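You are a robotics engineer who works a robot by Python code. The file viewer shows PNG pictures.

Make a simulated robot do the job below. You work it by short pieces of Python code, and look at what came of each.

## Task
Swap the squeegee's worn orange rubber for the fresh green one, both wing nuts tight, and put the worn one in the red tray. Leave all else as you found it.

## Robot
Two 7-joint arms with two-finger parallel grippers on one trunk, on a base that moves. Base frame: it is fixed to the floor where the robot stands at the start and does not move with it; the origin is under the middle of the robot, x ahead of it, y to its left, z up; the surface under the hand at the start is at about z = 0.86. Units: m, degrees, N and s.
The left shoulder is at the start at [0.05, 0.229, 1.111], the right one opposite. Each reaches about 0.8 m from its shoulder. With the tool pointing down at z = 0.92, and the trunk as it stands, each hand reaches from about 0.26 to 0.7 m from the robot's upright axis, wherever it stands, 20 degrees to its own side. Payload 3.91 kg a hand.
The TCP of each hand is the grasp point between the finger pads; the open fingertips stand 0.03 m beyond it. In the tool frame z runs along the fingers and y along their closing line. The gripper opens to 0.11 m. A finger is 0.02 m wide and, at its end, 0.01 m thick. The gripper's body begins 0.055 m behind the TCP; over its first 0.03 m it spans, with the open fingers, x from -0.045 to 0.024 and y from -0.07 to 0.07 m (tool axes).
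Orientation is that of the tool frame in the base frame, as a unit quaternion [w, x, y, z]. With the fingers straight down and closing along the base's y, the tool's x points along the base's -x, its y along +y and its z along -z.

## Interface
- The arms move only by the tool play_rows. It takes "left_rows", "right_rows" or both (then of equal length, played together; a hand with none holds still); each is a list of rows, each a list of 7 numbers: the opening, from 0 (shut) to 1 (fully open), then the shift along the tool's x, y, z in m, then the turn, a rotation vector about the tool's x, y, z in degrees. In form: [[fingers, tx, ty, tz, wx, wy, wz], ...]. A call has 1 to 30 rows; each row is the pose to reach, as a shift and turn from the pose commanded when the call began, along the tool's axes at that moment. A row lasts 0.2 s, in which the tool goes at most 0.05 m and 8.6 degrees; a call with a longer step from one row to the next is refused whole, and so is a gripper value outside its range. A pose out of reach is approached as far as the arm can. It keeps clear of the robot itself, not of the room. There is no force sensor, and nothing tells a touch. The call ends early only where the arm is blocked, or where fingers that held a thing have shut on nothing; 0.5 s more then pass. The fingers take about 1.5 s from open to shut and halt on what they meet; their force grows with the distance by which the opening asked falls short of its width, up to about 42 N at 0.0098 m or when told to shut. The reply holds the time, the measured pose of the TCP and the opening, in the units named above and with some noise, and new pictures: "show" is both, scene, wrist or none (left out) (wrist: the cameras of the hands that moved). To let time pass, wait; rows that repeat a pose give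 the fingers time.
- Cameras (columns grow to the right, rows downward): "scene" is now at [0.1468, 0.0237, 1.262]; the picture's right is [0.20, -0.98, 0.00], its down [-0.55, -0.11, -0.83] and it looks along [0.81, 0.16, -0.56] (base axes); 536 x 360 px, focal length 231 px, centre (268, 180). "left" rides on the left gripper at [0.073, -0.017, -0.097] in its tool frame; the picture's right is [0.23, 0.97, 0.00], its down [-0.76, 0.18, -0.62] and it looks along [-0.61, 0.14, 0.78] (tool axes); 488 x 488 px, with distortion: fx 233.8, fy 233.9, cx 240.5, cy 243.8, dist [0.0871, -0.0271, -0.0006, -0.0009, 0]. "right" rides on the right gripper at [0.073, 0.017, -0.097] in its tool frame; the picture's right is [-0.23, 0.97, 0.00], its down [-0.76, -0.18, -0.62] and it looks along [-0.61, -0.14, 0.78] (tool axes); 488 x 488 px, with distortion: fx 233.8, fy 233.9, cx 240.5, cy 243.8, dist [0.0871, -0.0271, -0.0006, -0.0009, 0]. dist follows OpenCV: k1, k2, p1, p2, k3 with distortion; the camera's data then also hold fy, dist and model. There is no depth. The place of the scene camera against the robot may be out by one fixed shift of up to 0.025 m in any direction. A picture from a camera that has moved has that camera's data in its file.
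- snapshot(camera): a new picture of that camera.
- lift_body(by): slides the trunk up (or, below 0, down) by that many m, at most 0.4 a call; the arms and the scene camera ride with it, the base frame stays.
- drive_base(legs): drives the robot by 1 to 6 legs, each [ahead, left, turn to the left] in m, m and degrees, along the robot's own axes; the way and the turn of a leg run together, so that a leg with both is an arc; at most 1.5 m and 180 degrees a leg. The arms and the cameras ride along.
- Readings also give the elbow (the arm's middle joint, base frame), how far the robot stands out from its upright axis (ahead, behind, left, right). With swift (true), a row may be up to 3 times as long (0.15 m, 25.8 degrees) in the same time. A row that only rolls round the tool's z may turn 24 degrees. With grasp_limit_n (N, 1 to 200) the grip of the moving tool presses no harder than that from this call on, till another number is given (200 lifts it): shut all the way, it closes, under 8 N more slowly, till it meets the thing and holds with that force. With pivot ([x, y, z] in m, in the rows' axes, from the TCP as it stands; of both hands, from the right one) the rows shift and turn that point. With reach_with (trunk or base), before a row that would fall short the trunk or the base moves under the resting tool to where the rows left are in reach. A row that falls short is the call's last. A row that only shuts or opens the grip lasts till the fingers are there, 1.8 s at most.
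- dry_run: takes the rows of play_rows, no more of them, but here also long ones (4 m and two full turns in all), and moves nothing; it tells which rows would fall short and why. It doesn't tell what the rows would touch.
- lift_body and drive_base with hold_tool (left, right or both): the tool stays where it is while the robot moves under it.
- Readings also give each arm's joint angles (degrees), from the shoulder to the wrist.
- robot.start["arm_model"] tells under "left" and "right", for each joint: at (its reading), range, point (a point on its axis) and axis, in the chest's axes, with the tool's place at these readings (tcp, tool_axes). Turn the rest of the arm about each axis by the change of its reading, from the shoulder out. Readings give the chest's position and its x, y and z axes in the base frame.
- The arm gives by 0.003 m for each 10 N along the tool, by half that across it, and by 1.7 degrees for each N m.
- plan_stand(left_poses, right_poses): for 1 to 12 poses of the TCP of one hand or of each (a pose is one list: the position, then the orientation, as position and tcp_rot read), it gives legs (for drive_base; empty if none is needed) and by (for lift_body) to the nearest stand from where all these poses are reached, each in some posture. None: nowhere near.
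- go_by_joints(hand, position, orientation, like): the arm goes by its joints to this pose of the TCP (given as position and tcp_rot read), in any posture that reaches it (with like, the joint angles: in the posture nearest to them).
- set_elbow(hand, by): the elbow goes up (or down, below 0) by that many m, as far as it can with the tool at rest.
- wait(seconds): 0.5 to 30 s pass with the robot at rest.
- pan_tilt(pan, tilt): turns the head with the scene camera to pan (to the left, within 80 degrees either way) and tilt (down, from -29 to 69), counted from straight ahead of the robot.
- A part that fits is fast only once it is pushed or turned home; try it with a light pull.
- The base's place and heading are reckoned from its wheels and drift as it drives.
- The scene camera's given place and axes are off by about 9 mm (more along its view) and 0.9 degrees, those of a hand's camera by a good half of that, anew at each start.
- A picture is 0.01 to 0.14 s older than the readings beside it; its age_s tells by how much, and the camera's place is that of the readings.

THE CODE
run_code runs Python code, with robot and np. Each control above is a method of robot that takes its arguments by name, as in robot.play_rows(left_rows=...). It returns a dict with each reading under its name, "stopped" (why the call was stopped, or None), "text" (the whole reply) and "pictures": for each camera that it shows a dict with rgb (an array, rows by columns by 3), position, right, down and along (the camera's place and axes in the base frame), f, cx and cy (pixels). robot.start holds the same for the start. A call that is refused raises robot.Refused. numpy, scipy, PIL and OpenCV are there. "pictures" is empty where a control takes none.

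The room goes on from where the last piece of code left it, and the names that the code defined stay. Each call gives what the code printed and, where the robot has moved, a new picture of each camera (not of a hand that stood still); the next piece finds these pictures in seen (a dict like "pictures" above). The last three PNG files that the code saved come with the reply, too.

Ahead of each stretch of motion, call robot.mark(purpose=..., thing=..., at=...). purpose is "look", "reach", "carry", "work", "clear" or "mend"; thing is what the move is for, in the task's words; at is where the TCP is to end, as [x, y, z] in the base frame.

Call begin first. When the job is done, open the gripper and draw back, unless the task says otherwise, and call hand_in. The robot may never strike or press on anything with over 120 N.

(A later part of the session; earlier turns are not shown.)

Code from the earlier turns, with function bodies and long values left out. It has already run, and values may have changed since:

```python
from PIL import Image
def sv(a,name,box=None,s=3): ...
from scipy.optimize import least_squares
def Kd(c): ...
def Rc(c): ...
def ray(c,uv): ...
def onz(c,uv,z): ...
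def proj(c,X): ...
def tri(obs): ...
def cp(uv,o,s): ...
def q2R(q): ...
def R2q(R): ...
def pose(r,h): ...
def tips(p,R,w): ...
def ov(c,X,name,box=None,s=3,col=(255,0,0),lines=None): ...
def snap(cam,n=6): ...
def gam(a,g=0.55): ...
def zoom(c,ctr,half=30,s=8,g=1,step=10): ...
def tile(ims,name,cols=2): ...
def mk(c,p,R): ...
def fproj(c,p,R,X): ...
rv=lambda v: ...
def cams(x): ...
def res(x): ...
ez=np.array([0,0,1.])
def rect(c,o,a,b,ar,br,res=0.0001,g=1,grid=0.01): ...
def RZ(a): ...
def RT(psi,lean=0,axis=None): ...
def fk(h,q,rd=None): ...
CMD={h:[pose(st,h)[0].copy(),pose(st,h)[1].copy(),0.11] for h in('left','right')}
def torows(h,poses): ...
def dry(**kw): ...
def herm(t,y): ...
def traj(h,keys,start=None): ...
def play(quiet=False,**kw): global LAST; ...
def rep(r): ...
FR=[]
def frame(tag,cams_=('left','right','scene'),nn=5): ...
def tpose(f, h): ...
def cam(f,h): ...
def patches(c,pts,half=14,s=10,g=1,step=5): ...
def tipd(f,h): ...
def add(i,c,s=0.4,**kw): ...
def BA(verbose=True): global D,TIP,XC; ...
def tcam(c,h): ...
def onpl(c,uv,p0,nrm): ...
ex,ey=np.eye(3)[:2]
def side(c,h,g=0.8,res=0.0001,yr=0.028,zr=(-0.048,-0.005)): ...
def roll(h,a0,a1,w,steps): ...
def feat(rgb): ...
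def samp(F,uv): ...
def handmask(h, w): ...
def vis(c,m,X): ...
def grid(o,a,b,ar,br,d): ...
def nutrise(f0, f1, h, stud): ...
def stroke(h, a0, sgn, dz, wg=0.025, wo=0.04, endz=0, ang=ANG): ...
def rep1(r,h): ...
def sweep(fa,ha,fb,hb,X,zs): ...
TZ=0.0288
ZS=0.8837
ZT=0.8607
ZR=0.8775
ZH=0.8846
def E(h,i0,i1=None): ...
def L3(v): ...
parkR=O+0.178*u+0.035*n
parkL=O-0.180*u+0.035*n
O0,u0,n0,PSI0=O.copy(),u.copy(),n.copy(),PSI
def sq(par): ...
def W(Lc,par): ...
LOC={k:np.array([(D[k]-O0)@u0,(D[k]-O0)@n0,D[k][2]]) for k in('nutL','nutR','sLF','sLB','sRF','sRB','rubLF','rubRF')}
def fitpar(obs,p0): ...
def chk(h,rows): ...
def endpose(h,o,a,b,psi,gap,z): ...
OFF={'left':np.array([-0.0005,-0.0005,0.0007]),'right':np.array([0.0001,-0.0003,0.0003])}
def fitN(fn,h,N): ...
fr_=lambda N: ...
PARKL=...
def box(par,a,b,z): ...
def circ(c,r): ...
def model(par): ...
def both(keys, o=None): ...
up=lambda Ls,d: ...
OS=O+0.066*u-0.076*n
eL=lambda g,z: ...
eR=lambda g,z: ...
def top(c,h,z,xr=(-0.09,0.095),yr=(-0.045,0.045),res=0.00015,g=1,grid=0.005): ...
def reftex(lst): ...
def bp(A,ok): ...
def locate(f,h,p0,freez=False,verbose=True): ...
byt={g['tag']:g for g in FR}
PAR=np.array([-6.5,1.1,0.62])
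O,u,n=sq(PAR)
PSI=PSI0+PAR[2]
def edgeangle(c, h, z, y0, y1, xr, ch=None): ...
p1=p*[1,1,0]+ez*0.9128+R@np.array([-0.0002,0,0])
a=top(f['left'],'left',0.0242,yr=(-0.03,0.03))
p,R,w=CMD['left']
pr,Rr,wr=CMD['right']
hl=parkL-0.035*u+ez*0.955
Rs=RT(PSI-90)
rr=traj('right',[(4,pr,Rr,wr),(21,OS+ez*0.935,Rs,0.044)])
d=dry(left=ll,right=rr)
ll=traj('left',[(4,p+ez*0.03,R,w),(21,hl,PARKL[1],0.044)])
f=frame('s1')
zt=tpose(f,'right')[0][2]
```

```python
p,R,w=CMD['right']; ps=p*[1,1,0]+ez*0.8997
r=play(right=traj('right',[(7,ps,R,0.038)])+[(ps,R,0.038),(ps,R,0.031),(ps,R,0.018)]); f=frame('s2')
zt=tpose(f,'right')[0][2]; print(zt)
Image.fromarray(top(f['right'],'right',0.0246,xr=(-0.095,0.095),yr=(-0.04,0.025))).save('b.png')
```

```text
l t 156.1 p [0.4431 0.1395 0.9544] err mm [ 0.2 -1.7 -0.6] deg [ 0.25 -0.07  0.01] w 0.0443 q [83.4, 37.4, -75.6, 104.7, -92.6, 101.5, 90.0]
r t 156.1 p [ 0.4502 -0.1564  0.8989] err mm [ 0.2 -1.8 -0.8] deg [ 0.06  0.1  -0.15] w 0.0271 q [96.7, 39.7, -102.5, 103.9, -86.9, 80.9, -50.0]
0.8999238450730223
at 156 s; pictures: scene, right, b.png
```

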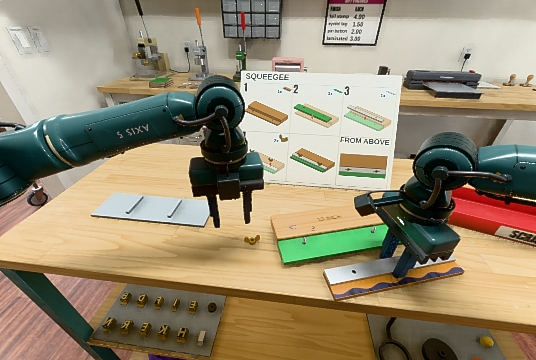

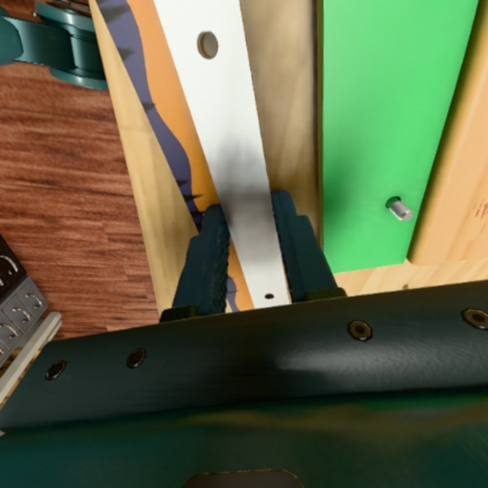

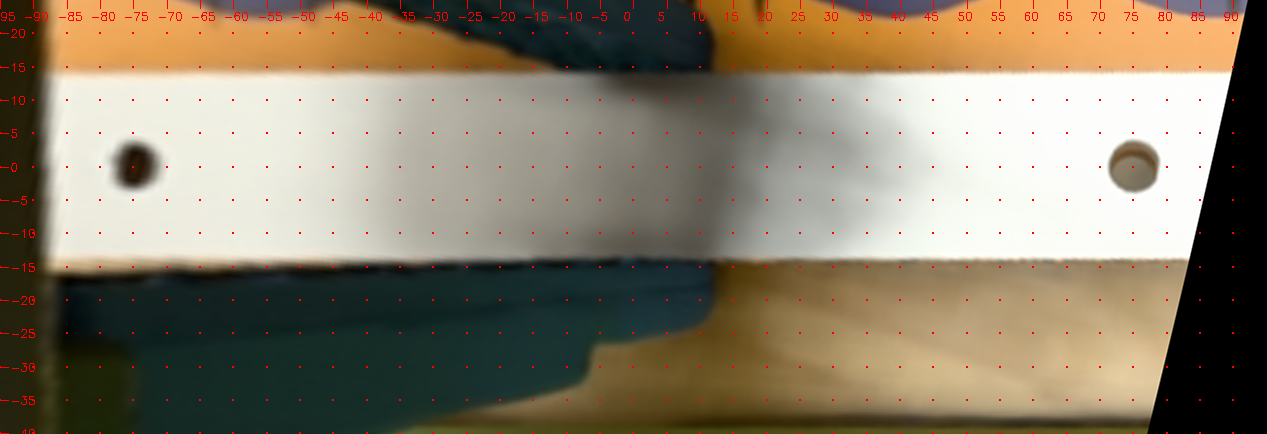

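```python
p,R,w=CMD['right']; OFF['right']=np.array([0.0004,-0.0006,0.0004])
pq=O+ez*0.9268-OFF['right']
robot.mark(purpose='carry',thing='clamp strip',at=L3(pq-ez*0.013))
r=play(right=traj('right',[(5,p+ez*0.030,R,w),(9,(p+pq)/2*[1,1,0]+ez*0.941,R,w),(13,pq+ez*0.007,R,w),(16,pq,R,w)])); f=frame('s3')
zt=tpose(f,'right')[0][2]; print(zt); q=locate(f,'right',PAR,True)
print('handle back',edgeangle(f['right'],'right',zt-ZH,0.075,0.09,(-0.06,0.07)))
print('green front',edgeangle(f['right'],'right',zt-ZR,-0.041,-0.031,(0.005,0.09)))
Image.fromarray(top(f['right'],'right',0.0246,xr=(-0.095,0.095),yr=(-0.04,0.035))).save('b.png')
Image.fromarray(top(f['right'],'right',0.0246,xr=(0.067,0.083),yr=(-0.008,0.008),res=0.00003,grid=0.001)).save('a.png')
```

```text
l t 159.7 p [0.4431 0.1394 0.9543] err mm [ 0.2 -1.8 -0.7] deg [ 0.25 -0.07  0.01] w 0.0443 q [83.3, 37.4, -75.6, 104.7, -92.7, 101.5, 90.0]
r t 159.7 p [ 0.4932 -0.0633  0.9252] err mm [ 0.3 -0.  -1.2] deg [ 0.06  0.1  -0.15] w 0.0271 q [97.3, 21.2, -99.6, 86.1, -82.6, 83.7, -49.5]
0.9253799118481532
s3 right [-4.8259  1.6014  0.4457  1.3229] corr 0.94 10354
handle back [  0.64   0.05  82.4  125.  ]
green front [  0.94  -0.35 -34.    82.  ]
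at 160 s; pictures: scene, right, b.png, a.png
```

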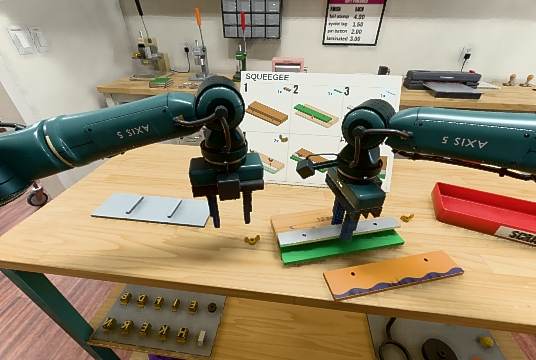

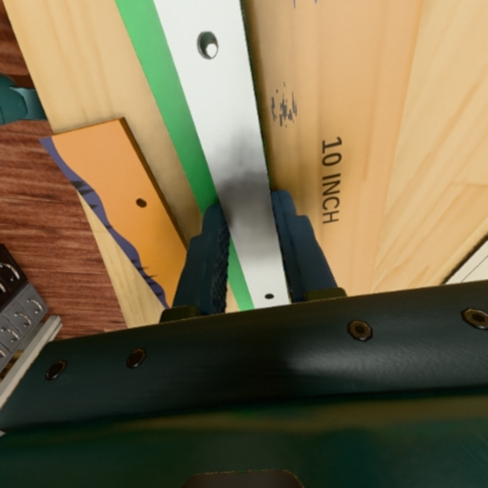

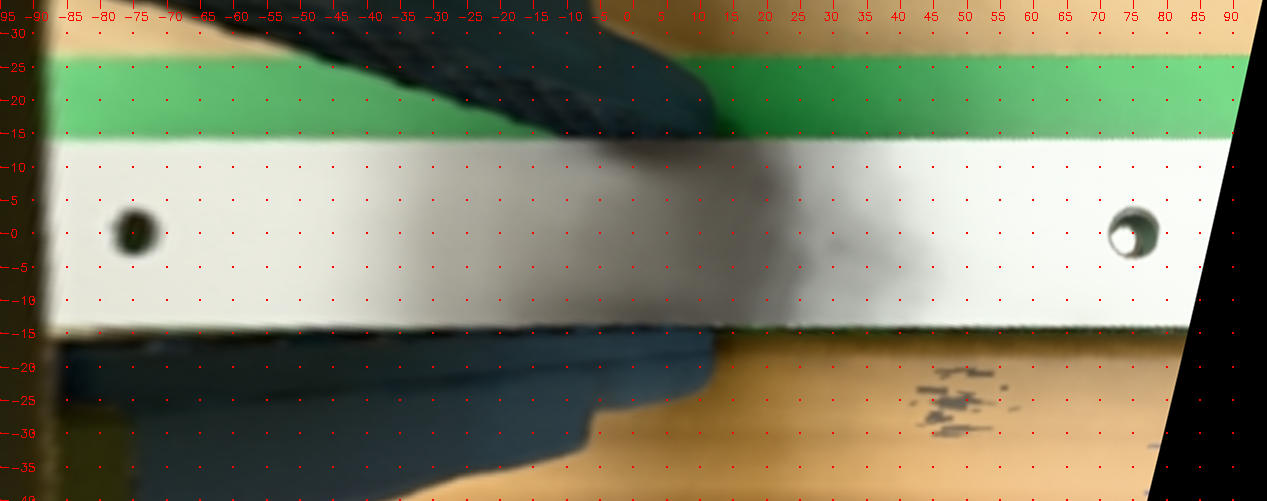

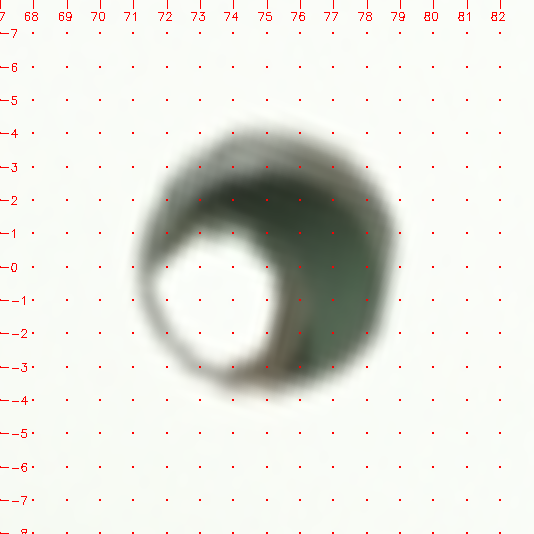

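```python
p,R,w=CMD['right']; p1=p+R@np.array([-0.0016,0.0003,0])
r=play(right=traj('right',[(3,p1-ez*0.001,R,w),(7,p1-ez*0.007,R,w)])); f=frame('s4',('right',))
zt=tpose(f,'right')[0][2]; print(zt); q=locate(f,'right',PAR,True)
Image.fromarray(top(f['right'],'right',0.0246,xr=(-0.095,0.095),yr=(-0.04,0.035))).save('b.png')
Image.fromarray(top(f['right'],'right',0.0246,xr=(0.067,0.083),yr=(-0.008,0.008),res=0.00003,grid=0.001)).save('a.png')
```

```text
l t 161.6 p [0.4432 0.1394 0.9543] err mm [ 0.3 -1.8 -0.7] deg [ 0.25 -0.07  0.01] w 0.0443 q [83.3, 37.4, -75.6, 104.7, -92.7, 101.5, 90.0]
r t 161.6 p [ 0.494  -0.0646  0.9189] err mm [ 0.2  0.  -0.5] deg [ 0.03  0.25 -0.15] w 0.0271 q [96.7, 21.3, -99.9, 86.0, -83.1, 83.1, -49.7]
0.9196427670117621
s4 right [-5.4226  1.9531  0.4151  0.2523] corr 0.95 10158
at 162 s; pictures: scene, right, b.png, a.png
```

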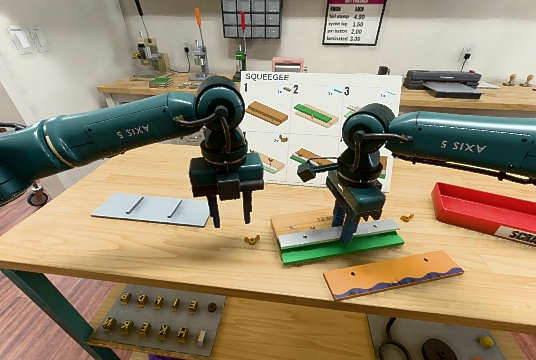

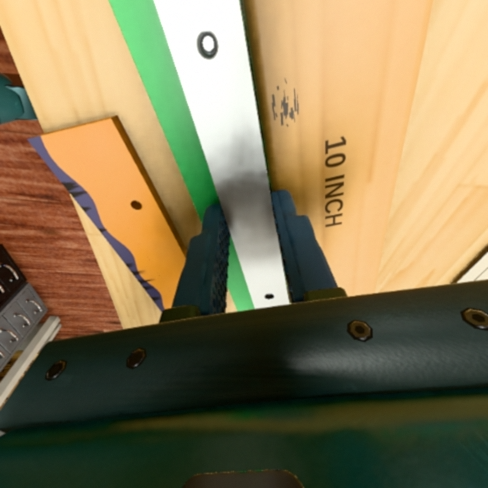

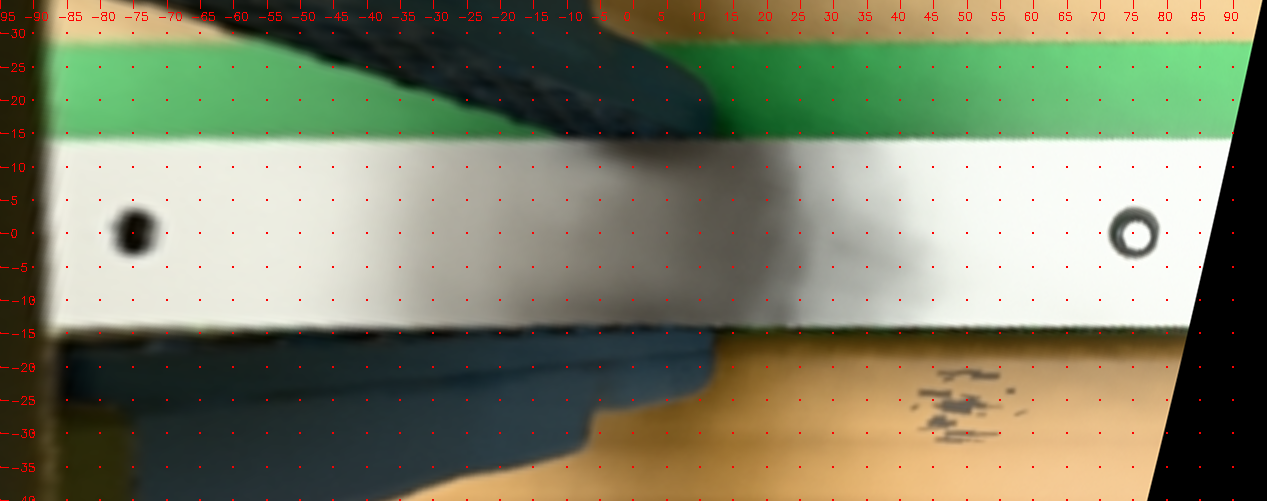

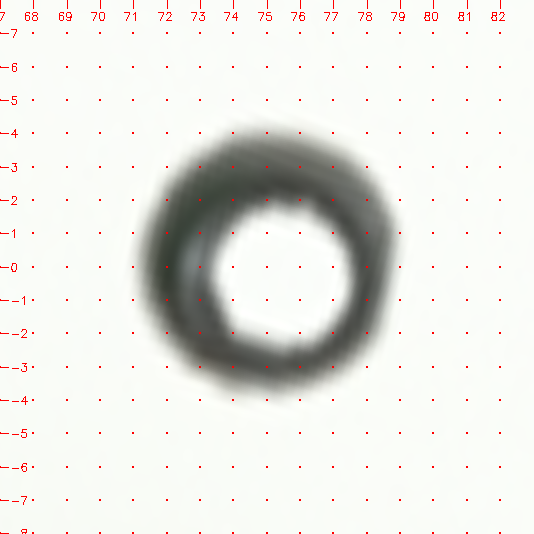

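```python
p,R,w=CMD['right']; p1=p*[1,1,0]+ez*0.9137+R@np.array([0.0002,0,0])
r=play(right=traj('right',[(4,p1,R,w)])+[(p1,R,w),(p1,R,0.025),(p1,R,0.0285),(p1,R,0.034)]); f=frame('s5')
zt=tpose(f,'right')[0][2]; print(zt); q=locate(f,'right',PAR,True)
Image.fromarray(top(f['right'],'right',zt+q[3]*1e-3-ZS,xr=(-0.095,0.095),yr=(-0.04,0.035))).save('b.png')
zn=ZT+0.0086
tile([rect(cam(byt_,'left'),parkL+ez*zn,u0,n0,(-0.025,0.025),(-0.02,0.02),grid=0.005) for byt_ in(byt['ends'],byt['lift2'],f)]+[rect(cam(byt_,'right'),parkR+ez*zn,u0,n0,(-0.025,0.025),(-0.02,0.02),grid=0.005) for byt_ in(byt['ends'],byt['lift1'],byt['lift2'])],'a.png',3)
```

```text
l t 163.8 p [0.4431 0.1394 0.9544] err mm [ 0.2 -1.8 -0.6] deg [ 0.25 -0.07  0.01] w 0.0443 q [83.3, 37.4, -75.6, 104.7, -92.7, 101.5, 90.0]
r t 163.8 p [ 0.4934 -0.0658  0.914 ] err mm [-0.3 -1.4  0.3] deg [ 0.06  0.1  -0.15] w 0.0342 q [96.2, 21.4, -100.1, 86.0, -83.6, 82.6, -49.7]
0.9148799841422679
s5 right [-4.5726  1.8195  0.544   0.1246] corr 0.95 9141
at 164 s; pictures: scene, right, b.png, a.png
```

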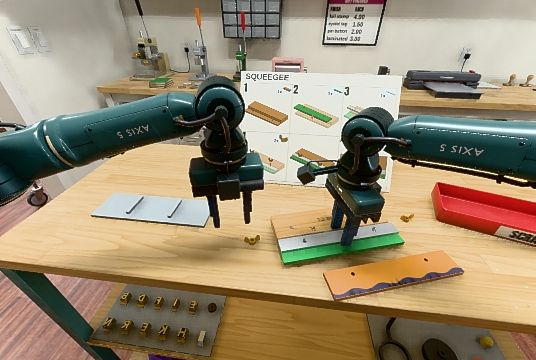

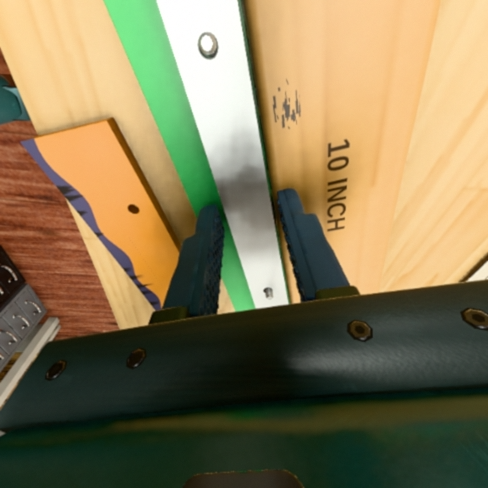

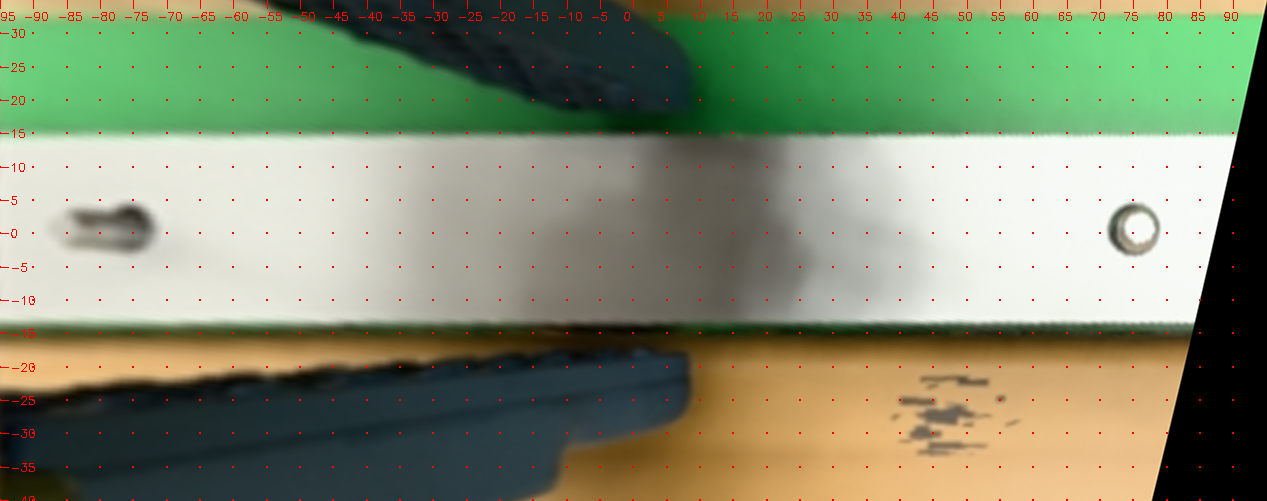

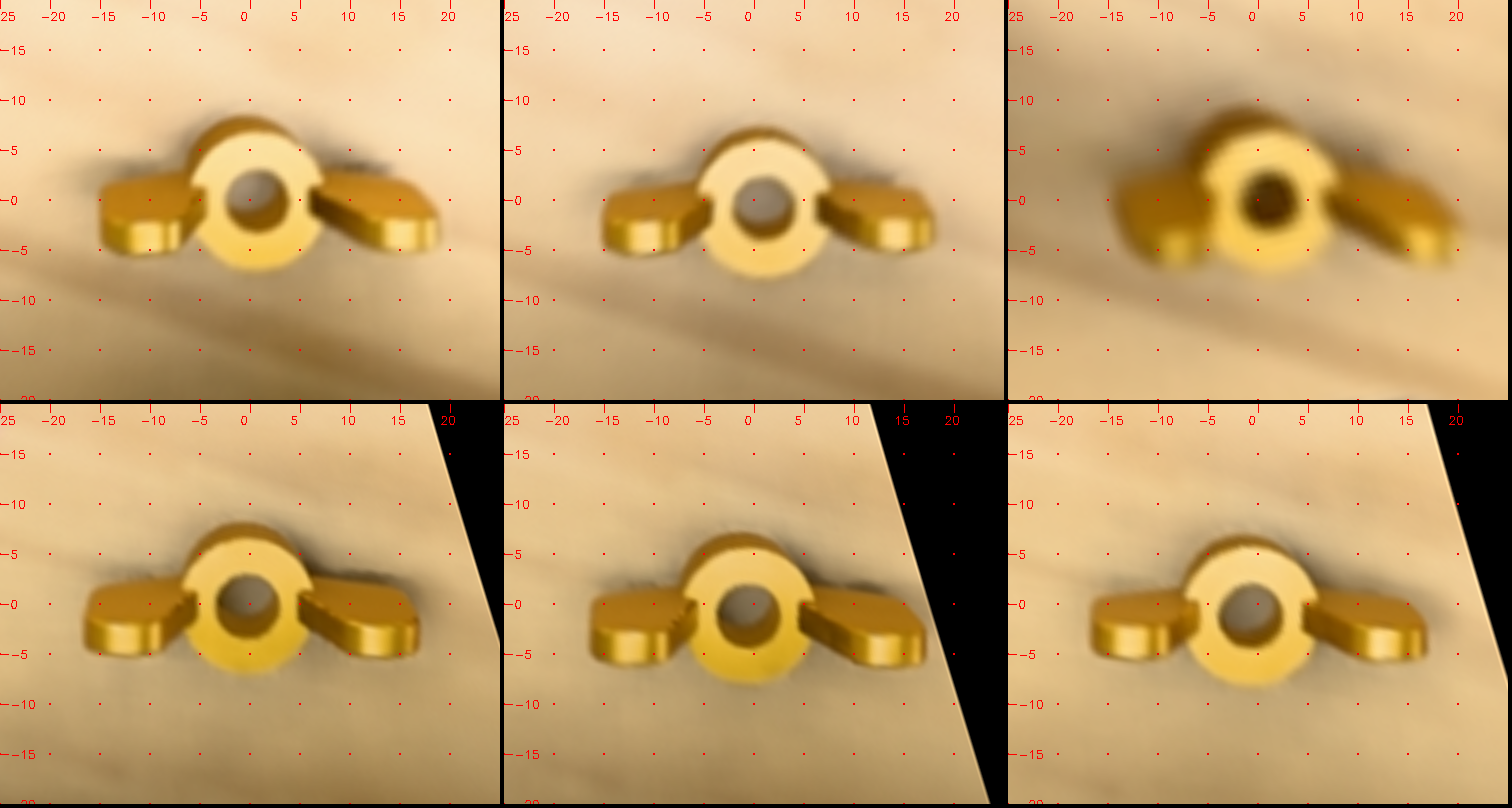

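```python
PAR=np.array([-6.0,1.2,0.58]); O,u,n=sq(PAR); PSI=PSI0+PAR[2]
p,R,w=CMD['right']; pl,Rl,wl=CMD['left']
RpR=RT(PSI-90,25,n); tipR=O+0.104*u+0.048*n+ez*0.8835; pt=tipR-TZ*RpR[:,2]
rr=traj('right',[(4,p+ez*0.022+0.004*n,R,w),(12,pt+ez*0.018,RpR,0.0),(16,pt,RpR,0.0)])
OFF['left']=np.array([0.0,-0.0006,0.0006])
pk=parkL+0.001*u0-0.0003*n0+ez*0.8926-OFF['left']
ll=traj('left',[(4,pl,Rl,wl),(10,pk+ez*0.028,RT(PSI0+180),0.044),(16,pk,RT(PSI0+180),0.042)])
robot.mark(purpose='reach',thing='left wing nut, and the squeegee handle to steady it',at=L3(pk))
r=play(left=ll,right=rr); f=frame('nl1')
zt=tpose(f,'left')[0][2]; print(zt); q=locate(f,'left',PAR,True); q2=locate(f,'right',PAR,True)
def nuttop(c,h,z): return rect(tcam(c,h),ez*z,ey,ex,(-0.024,0.024),(-0.016,0.016),res=0.00007,g=0.7,grid=0.004)
tile([nuttop(f['left'],'left',zt-ZT-0.0086),side(f['left'],'left')],'a.png',2)
ov(cam(f,'right'),None,'b.png',(40,0,260,280),4,lines=model(q2[:3]))
```

```text
l t 167.6 p [0.456  0.109  0.8932] err mm [-1.   0.3  1.2] deg [0.22 0.05 0.13] w 0.0412 q [78.0, 31.5, -80.0, 99.4, -99.6, 95.4, 89.6]
r t 167.6 p [ 0.5838 -0.1522  0.914 ] err mm [-0.1 -0.5  4.4] deg [ 0.32 -0.09  0.19] w 0.0 q [86.8, 25.1, -88.5, 51.4, -67.0, 87.1, -88.4]
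0.8937321966913813
nl1 left [-6.6505  1.3383  0.5783 -0.1241] corr 0.95 4322
nl1 right [-5.5331  1.7376  0.538   0.7102] corr 0.98 10133
at 168 s; pictures: scene, right, left, a.png, b.png
```

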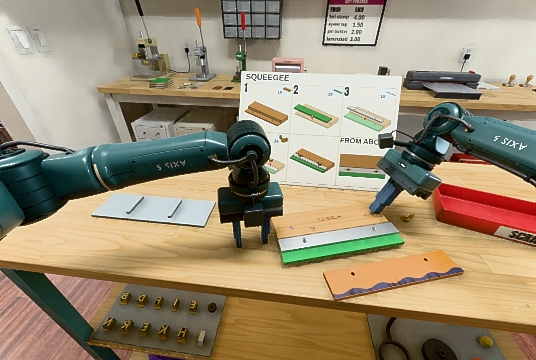

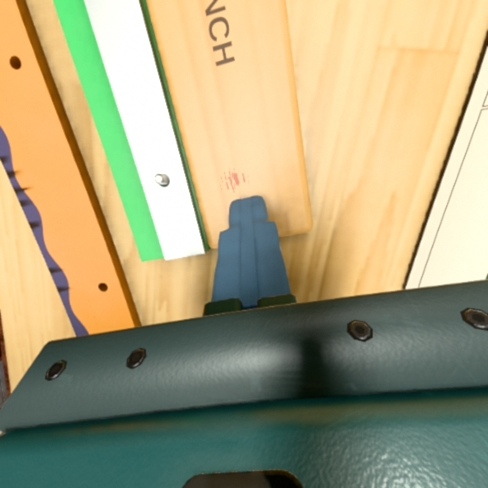

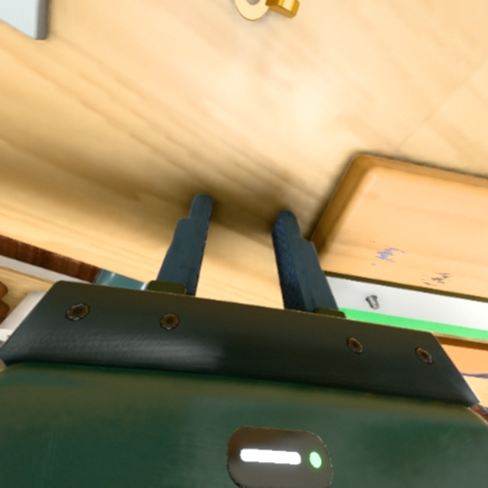

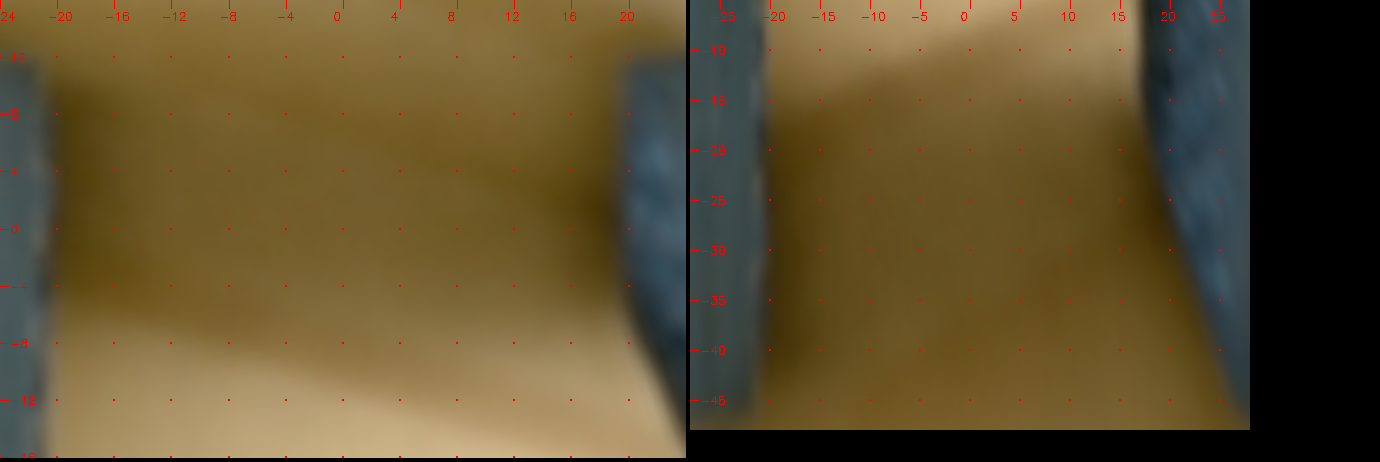

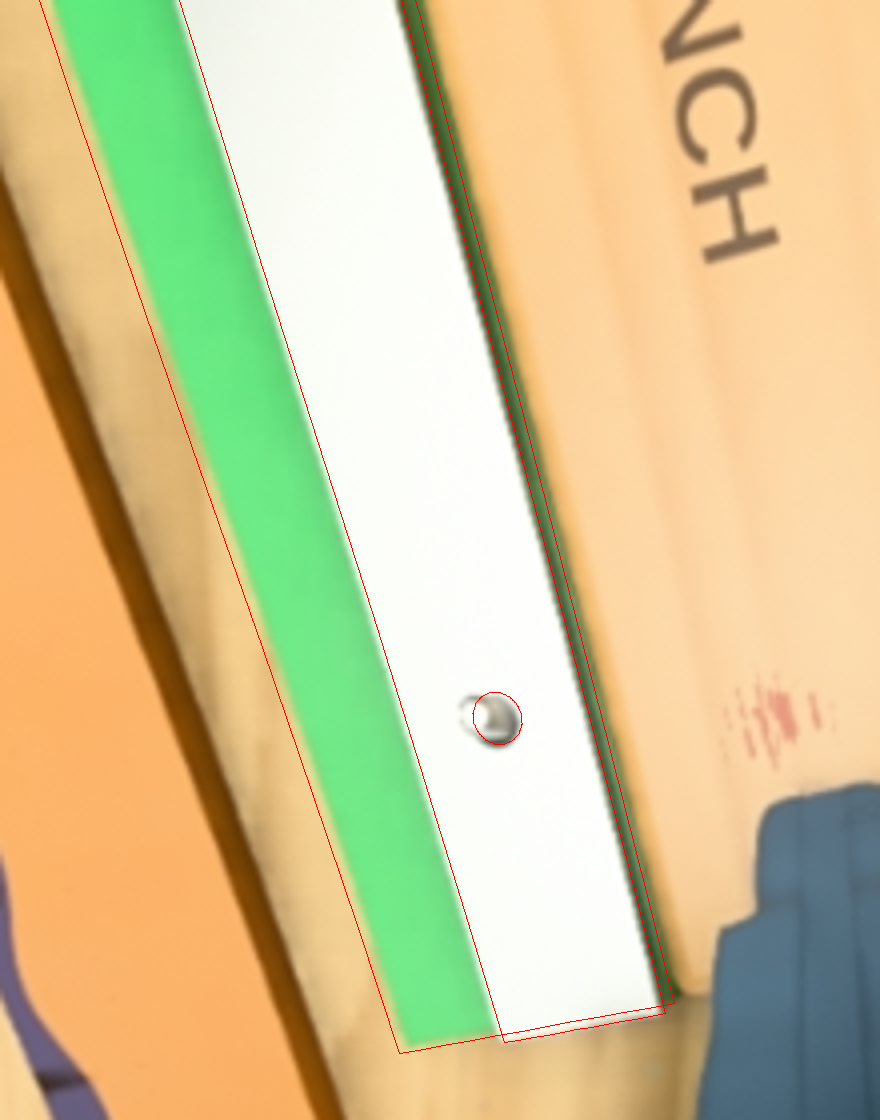

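```python
cl=cam(f,'left'); Xn=onz(cl,(253,0.5),ZT+0.0086); print(Xn,(Xn-parkL)@u0,(Xn-parkL)@n0,(Xn-O)@u,(Xn-O)@n)
tile([rect(cl,Xn,u0,n0,(-0.03,0.03),(-0.025,0.025),grid=0.005),zoom(f['scene'],(245,215),50,6)],'a.png',2)
d=np.abs(f['scene']['rgb'].astype(int)-byt.get('s5',FR[-2])['scene']['rgb'].astype(int)).astype(np.uint8)
sv(np.clip(d.astype(int)*3,0,255),'b.png',None,2)
sv(f['scene']['rgb'],'c.png',None,2.5)
```

```text
[0.5318 0.1615 0.8693] -0.01903302275359105 0.08949480396156959 -0.19177505162646055 0.12524250928090938
at 168 s; pictures: a.png, b.png, c.png
```

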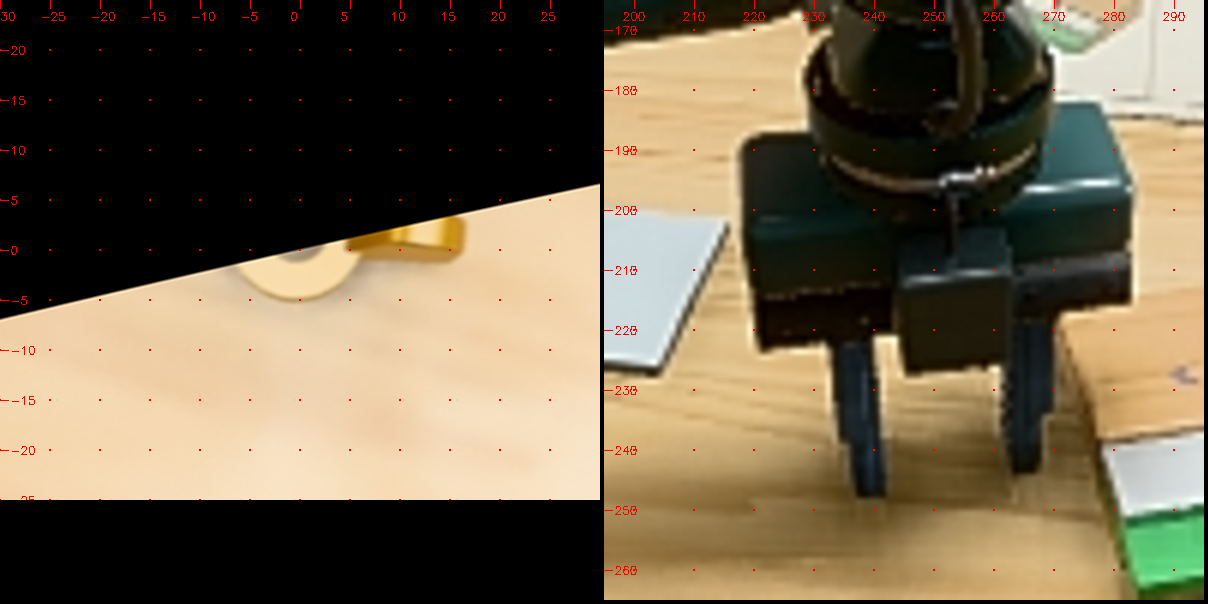

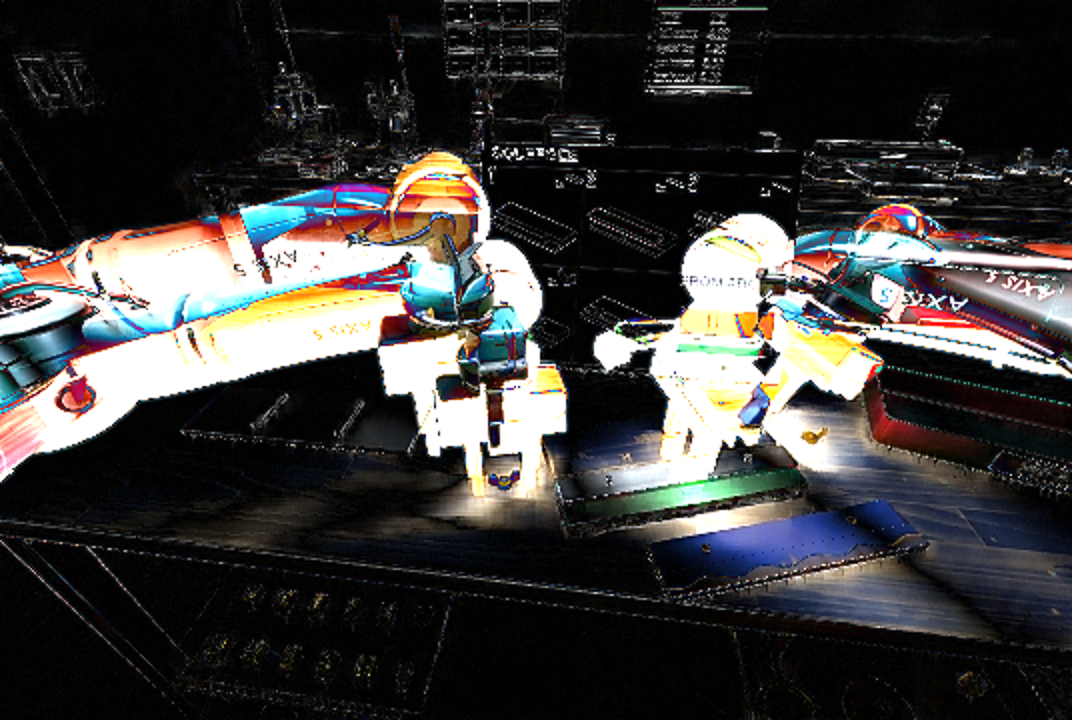

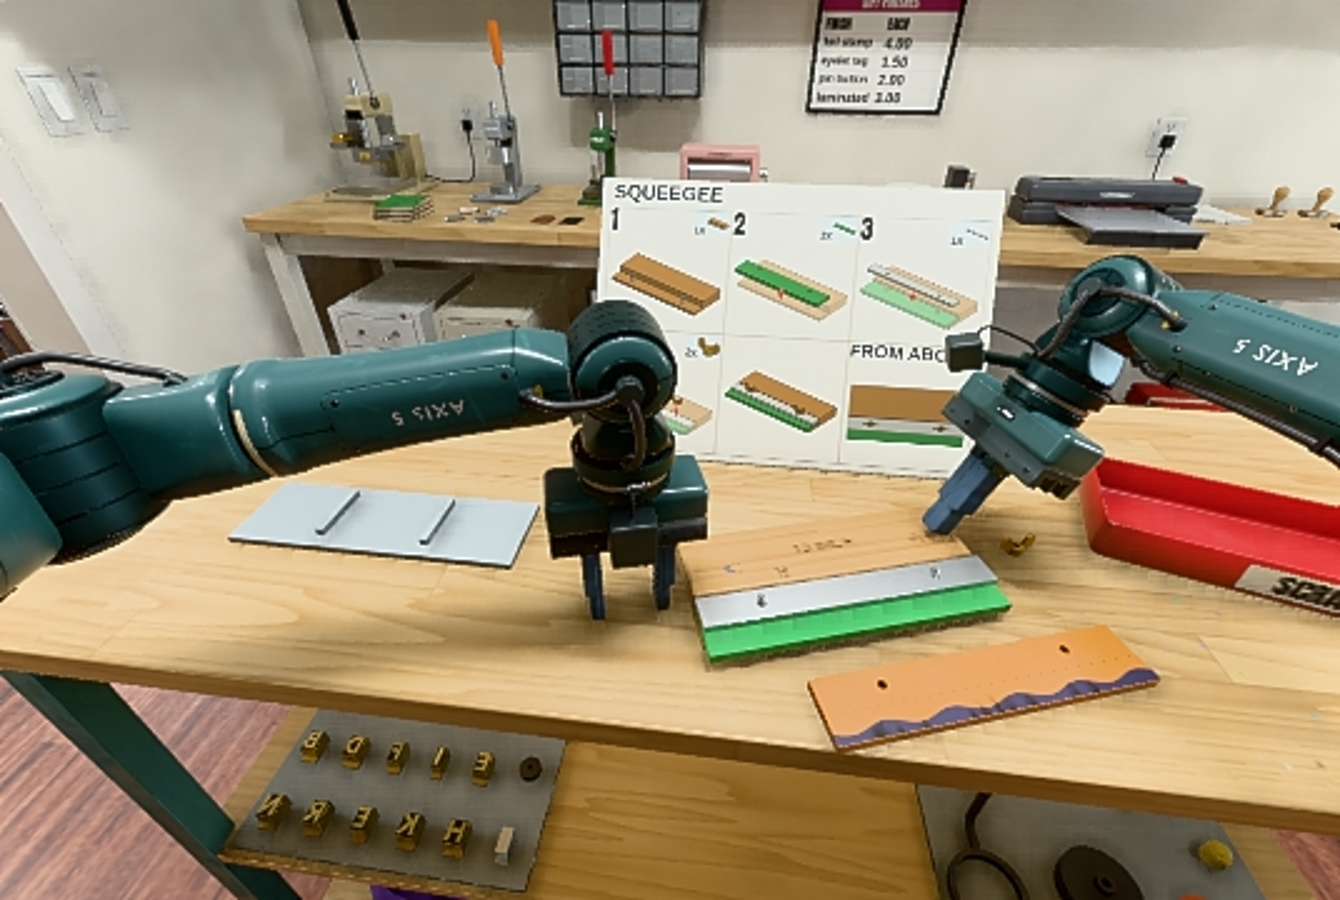

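```python
pn=(Xn-0.0004*u0+0.0018*n0)*[1,1,0]; pk=pn+ez*0.8922-OFF['left']
p,R,w=CMD['left']
robot.mark(purpose='mend',thing='left wing nut (reach it at its new place)',at=L3(pk))
r=play(left=traj('left',[(4,p+ez*0.028+0.2*(pk-p),R,0.048),(10,pk+ez*0.034,R,0.05)])); f=frame('nl2')
zt=tpose(f,'left')[0][2]; print(zt)
tile([nuttop(f['left'],'left',zt-ZT-0.0086)],'a.png',2)
g=byt['pressR']; q3=locate(g,'right',PAR,True); ov(cam(g,'right'),None,'b.png',(40,0,260,280),3,lines=model(q3[:3]))
```

```text
l t 170.6 p [0.5333 0.1634 0.9257] err mm [-0.1  0.2  0.1] deg [ 0.02 -0.11  0.13] w 0.0515 q [82.6, 31.5, -77.8, 81.6, -97.6, 97.3, 72.0]
r t 170.6 p [ 0.5839 -0.1522  0.914 ] err mm [-0.  -0.5  4.4] deg [ 0.32 -0.09  0.19] w 0.0 q [86.8, 25.1, -88.5, 51.4, -67.0, 87.1, -88.4]
0.9268834787676339
pressR right [-5.6709  1.0442  0.6641 -0.5013] corr 0.98 10125
at 171 s; pictures: scene, left, a.png, b.png
```

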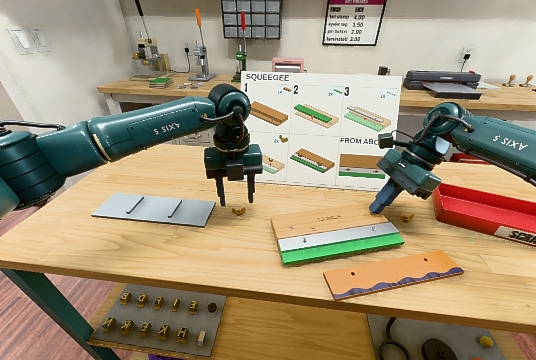

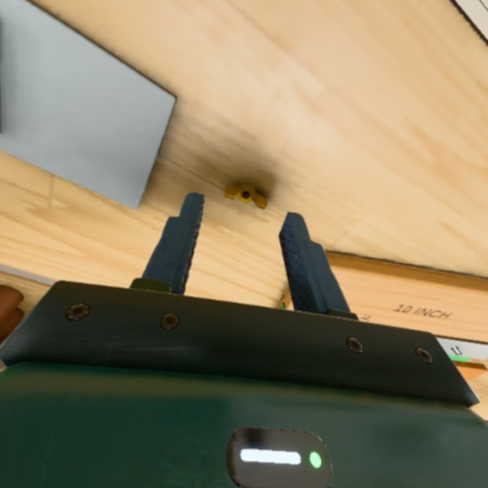

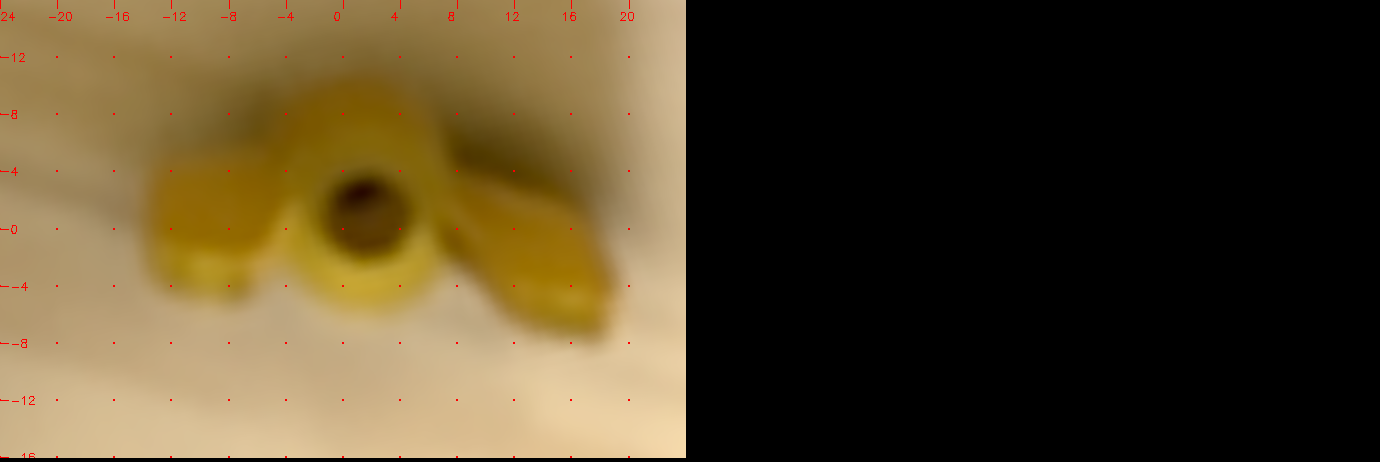

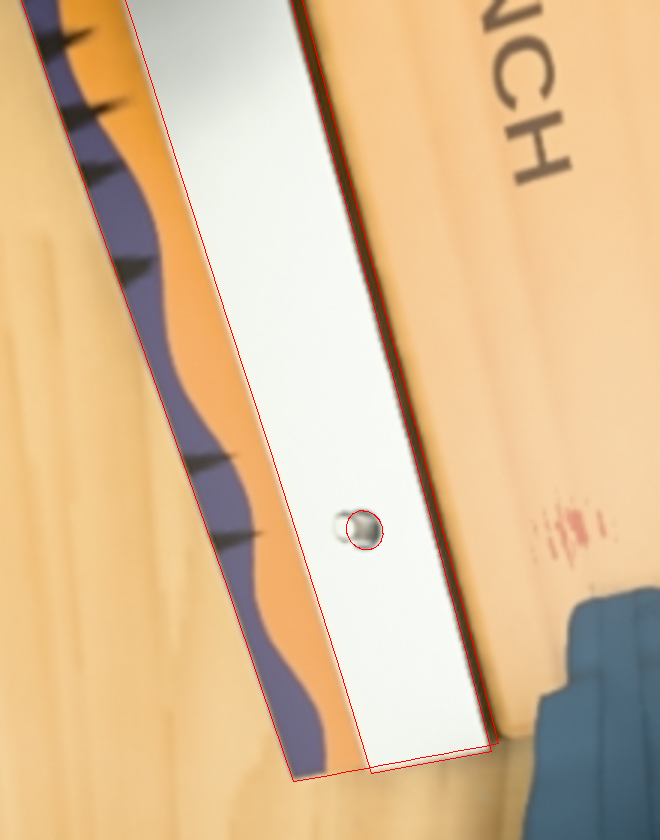

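```python
p,R,w=CMD['left']; pk=(p+R@np.array([0.0008,0.0018,0]))*[1,1,0]+ez*0.8916; Rk=RT(PSI0+180-5.8)
r=play(left=traj('left',[(3,pk+ez*0.022,Rk,0.047),(8,pk,Rk,0.040)])+[(pk,Rk,0.040),(pk,Rk,0.034),(pk,Rk,0.022)]); f=frame('nl3')
zt=tpose(f,'left')[0][2]; print(zt)
tile([nuttop(f['left'],'left',zt-ZT-0.0086),side(f['left'],'left')],'a.png',2)
```

```text
l t 173.3 p [0.5358 0.1609 0.8903] err mm [ 1.  -1.  -1.3] deg [-0.11 -0.02 -0.12] w 0.0308 q [79.5, 31.0, -79.4, 80.5, -99.6, 93.5, 65.4]
r t 173.3 p [ 0.5839 -0.1522  0.914 ] err mm [-0.  -0.5  4.4] deg [ 0.32 -0.09  0.19] w 0.0 q [86.8, 25.1, -88.5, 51.4, -67.0, 87.1, -88.4]
0.8909067656786801
at 173 s; pictures: scene, left, a.png
```

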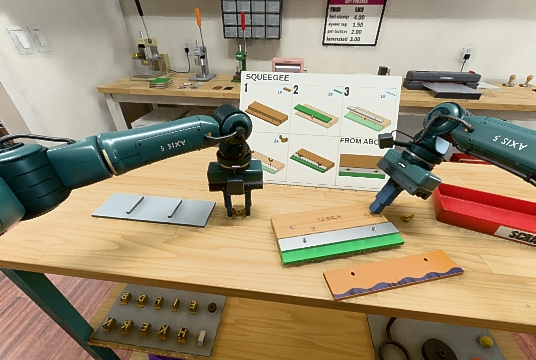

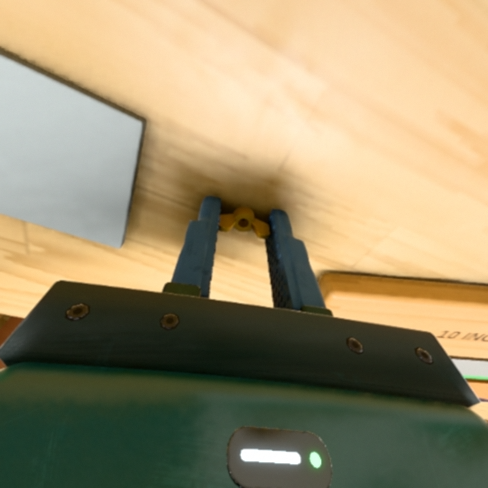

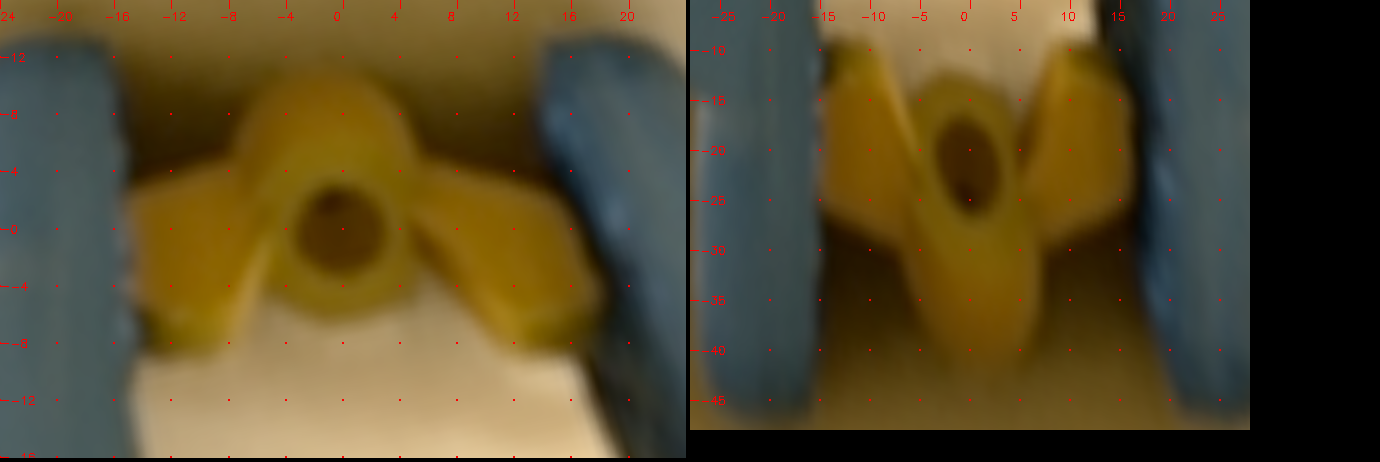

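```python
def planereg(f0,f1,h,X):
    c0,c1=cam(f0,h),cam(f1,h); F0,F1=feat(c0['rgb']),feat(c1['rgb'])
    X=X[vis(c0,handmask(h,f0['rd'][h+'_grip_width']),X)&vis(c1,handmask(h,f1['rd'][h+'_grip_width']),X)]
    A=samp(F0,proj(c0,X)).ravel();A/=np.linalg.norm(A); p,R=np.array(c1['position']),Rc(c1)
    def fn(d):
        d=d-100; B=samp(F1,fproj(c1,p+d[:3]*1e-3,RZ(d[3])@R,X)).ravel(); return B/np.linalg.norm(B)-A
    s=min([least_squares(fn,np.array(d0)+100.,diff_step=5e-4) for d0 in([0,0,0,0],[1,0,0,0],[-1,0,0,0],[0,1,0,0],[0,-1,0,0])],key=lambda s:s.cost); print(len(X),s.x-100,'corr',1-s.cost); return s.x-100
byt={g['tag']:g for g in FR}
X=grid(parkL+ez*ZT,u0,n0,(-0.07,0.10),(0.055,0.14),0.001); X=X[(np.linalg.norm((X-pn)[:,:2],axis=1)>0.03)&(X[:,1]<0.21)]
planereg(byt['nl1'],byt['nl3'],'left',X); planereg(byt['nl2'],byt['nl3'],'left',X); planereg(byt['lift2'],byt['nl3'],'left',X); locate(byt['lift2'],'left',PAR,True)
def studtool(f,h,k,z=0.892):
    q=locate(f,h,PAR,True); p,R=tpose(f,h); p=p+ez*q[3]*1e-3
    v=R.T@(W([LOC[k][0],LOC[k][1],z],q[:3])[0]-p); print('   stud top in tool',v*1000); return v
for t in('l1','l3','l6'): studtool(byt[t],'left','nutL')
p,R,w=CMD['left']; Rn=RT(PSI+180); ph=W(LOC['nutL'],np.array([-6.4,1.3,0.58]))[0]*[1,1,0]+ez*0.9248-OFF['left']
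robot.mark(purpose='carry',thing='left wing nut',at=L3(ph-ez*0.005))
r=play(left=traj('left',[(4,p+ez*0.030,R,w),(9,(p+ph)/2*[1,1,0]+ez*0.945,RT(PSI+177),w),(15,ph+ez*0.008,Rn,w),(18,ph,Rn,w)])); f=frame('nl4')
v=studtool(f,'left','nutL')
tile([nuttop(f['left'],'left',0.0218),rect(tcam(f['left'],'left'),ez*(v[2]+0.0083),ey,ex,(-0.024,0.024),(-0.016,0.016),res=0.00007,g=0.7,grid=0.004)],'a.png',2)
```

```text
2798 [-0.9265  0.395   1.2689  0.074 ] corr 0.7486816452900666
8010 [-1.4988  0.1551 -0.5775  0.2903] corr 0.9518415906744521
78 [-29.9501   6.9677   1.2241   9.8888] corr 0.8674111695000178
lift2 left [-6.7886  0.5762  0.5284 -0.1879] corr 0.94 21489
l1 left [-7.0828  0.6657  0.6541  0.4011] corr 0.95 13466
   stud top in tool [ 0.9182  0.2392 23.4681]
l3 left [-6.7011  0.6237  0.6478  0.138 ] corr 0.95 13850
   stud top in tool [ 0.6701  0.2869 25.5666]
l6 left [-6.5691  1.5447  0.7819  0.3352] corr 0.95 13879
   stud top in tool [ 0.4084  0.3845 26.023 ]
l t 177.4 p [0.4646 0.0043 0.9244] err mm [ 0.9 -1.   0.2] deg [-0.05  0.22  0.02] w 0.0308 q [83.2, 13.4, -80.6, 86.4, -96.9, 97.4, 95.5]
r t 177.4 p [ 0.584  -0.1522  0.914 ] err mm [ 0.1 -0.5  4.4] deg [ 0.32 -0.09  0.19] w 0.0 q [86.9, 25.1, -88.5, 51.5, -67.0, 87.2, -88.3]
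nl4 left [-6.2044  1.4676  0.7198 -0.1129] corr 0.96 14778
   stud top in tool [-0.2538  0.2796 32.8178]
at 177 s; pictures: scene, left, a.png
```

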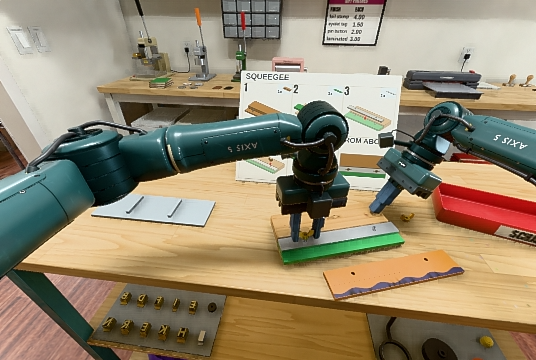

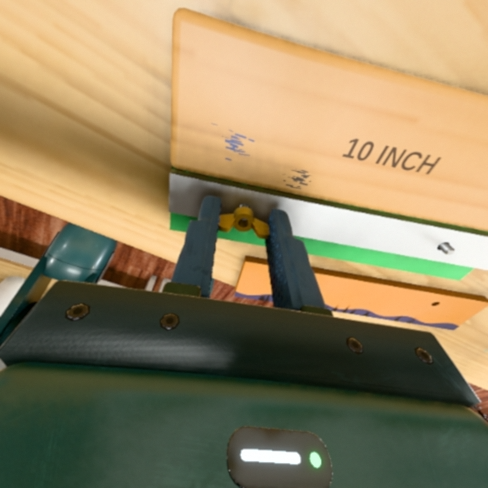

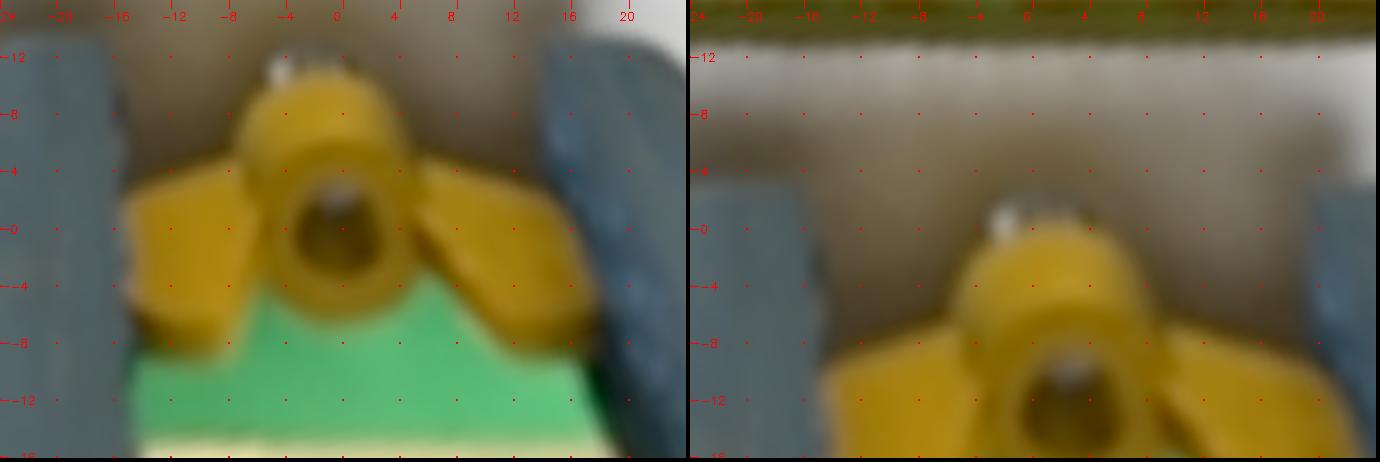

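```python
p,R,w=CMD['left']; p1=p+R@np.array([0.00015,0.00035,0])
r=play(left=traj('left',[(2,p1-ez*0.001,R,w),(8,p1-ez*0.0075,R,w)])); f=frame('nl5',('left',))
v=studtool(f,'left','nutL')
tile([nuttop(f['left'],'left',0.0218),side(f['left'],'left')],'a.png',2)
```

```text
l t 179.1 p [0.4646 0.0046 0.9201] err mm [ 0.6 -0.4  3.4] deg [-0.25  0.07 -0.09] w 0.0308 q [82.7, 13.5, -80.9, 86.4, -97.5, 96.8, 95.4]
r t 179.1 p [ 0.584  -0.1522  0.914 ] err mm [ 0.1 -0.5  4.4] deg [ 0.32 -0.09  0.19] w 0.0 q [86.9, 25.1, -88.5, 51.4, -67.0, 87.1, -88.3]
nl5 left [-6.1758  0.7134  0.6953 -0.8802] corr 0.95 14311
   stud top in tool [-0.6371  0.231  27.2377]
at 179 s; pictures: scene, left, a.png
```

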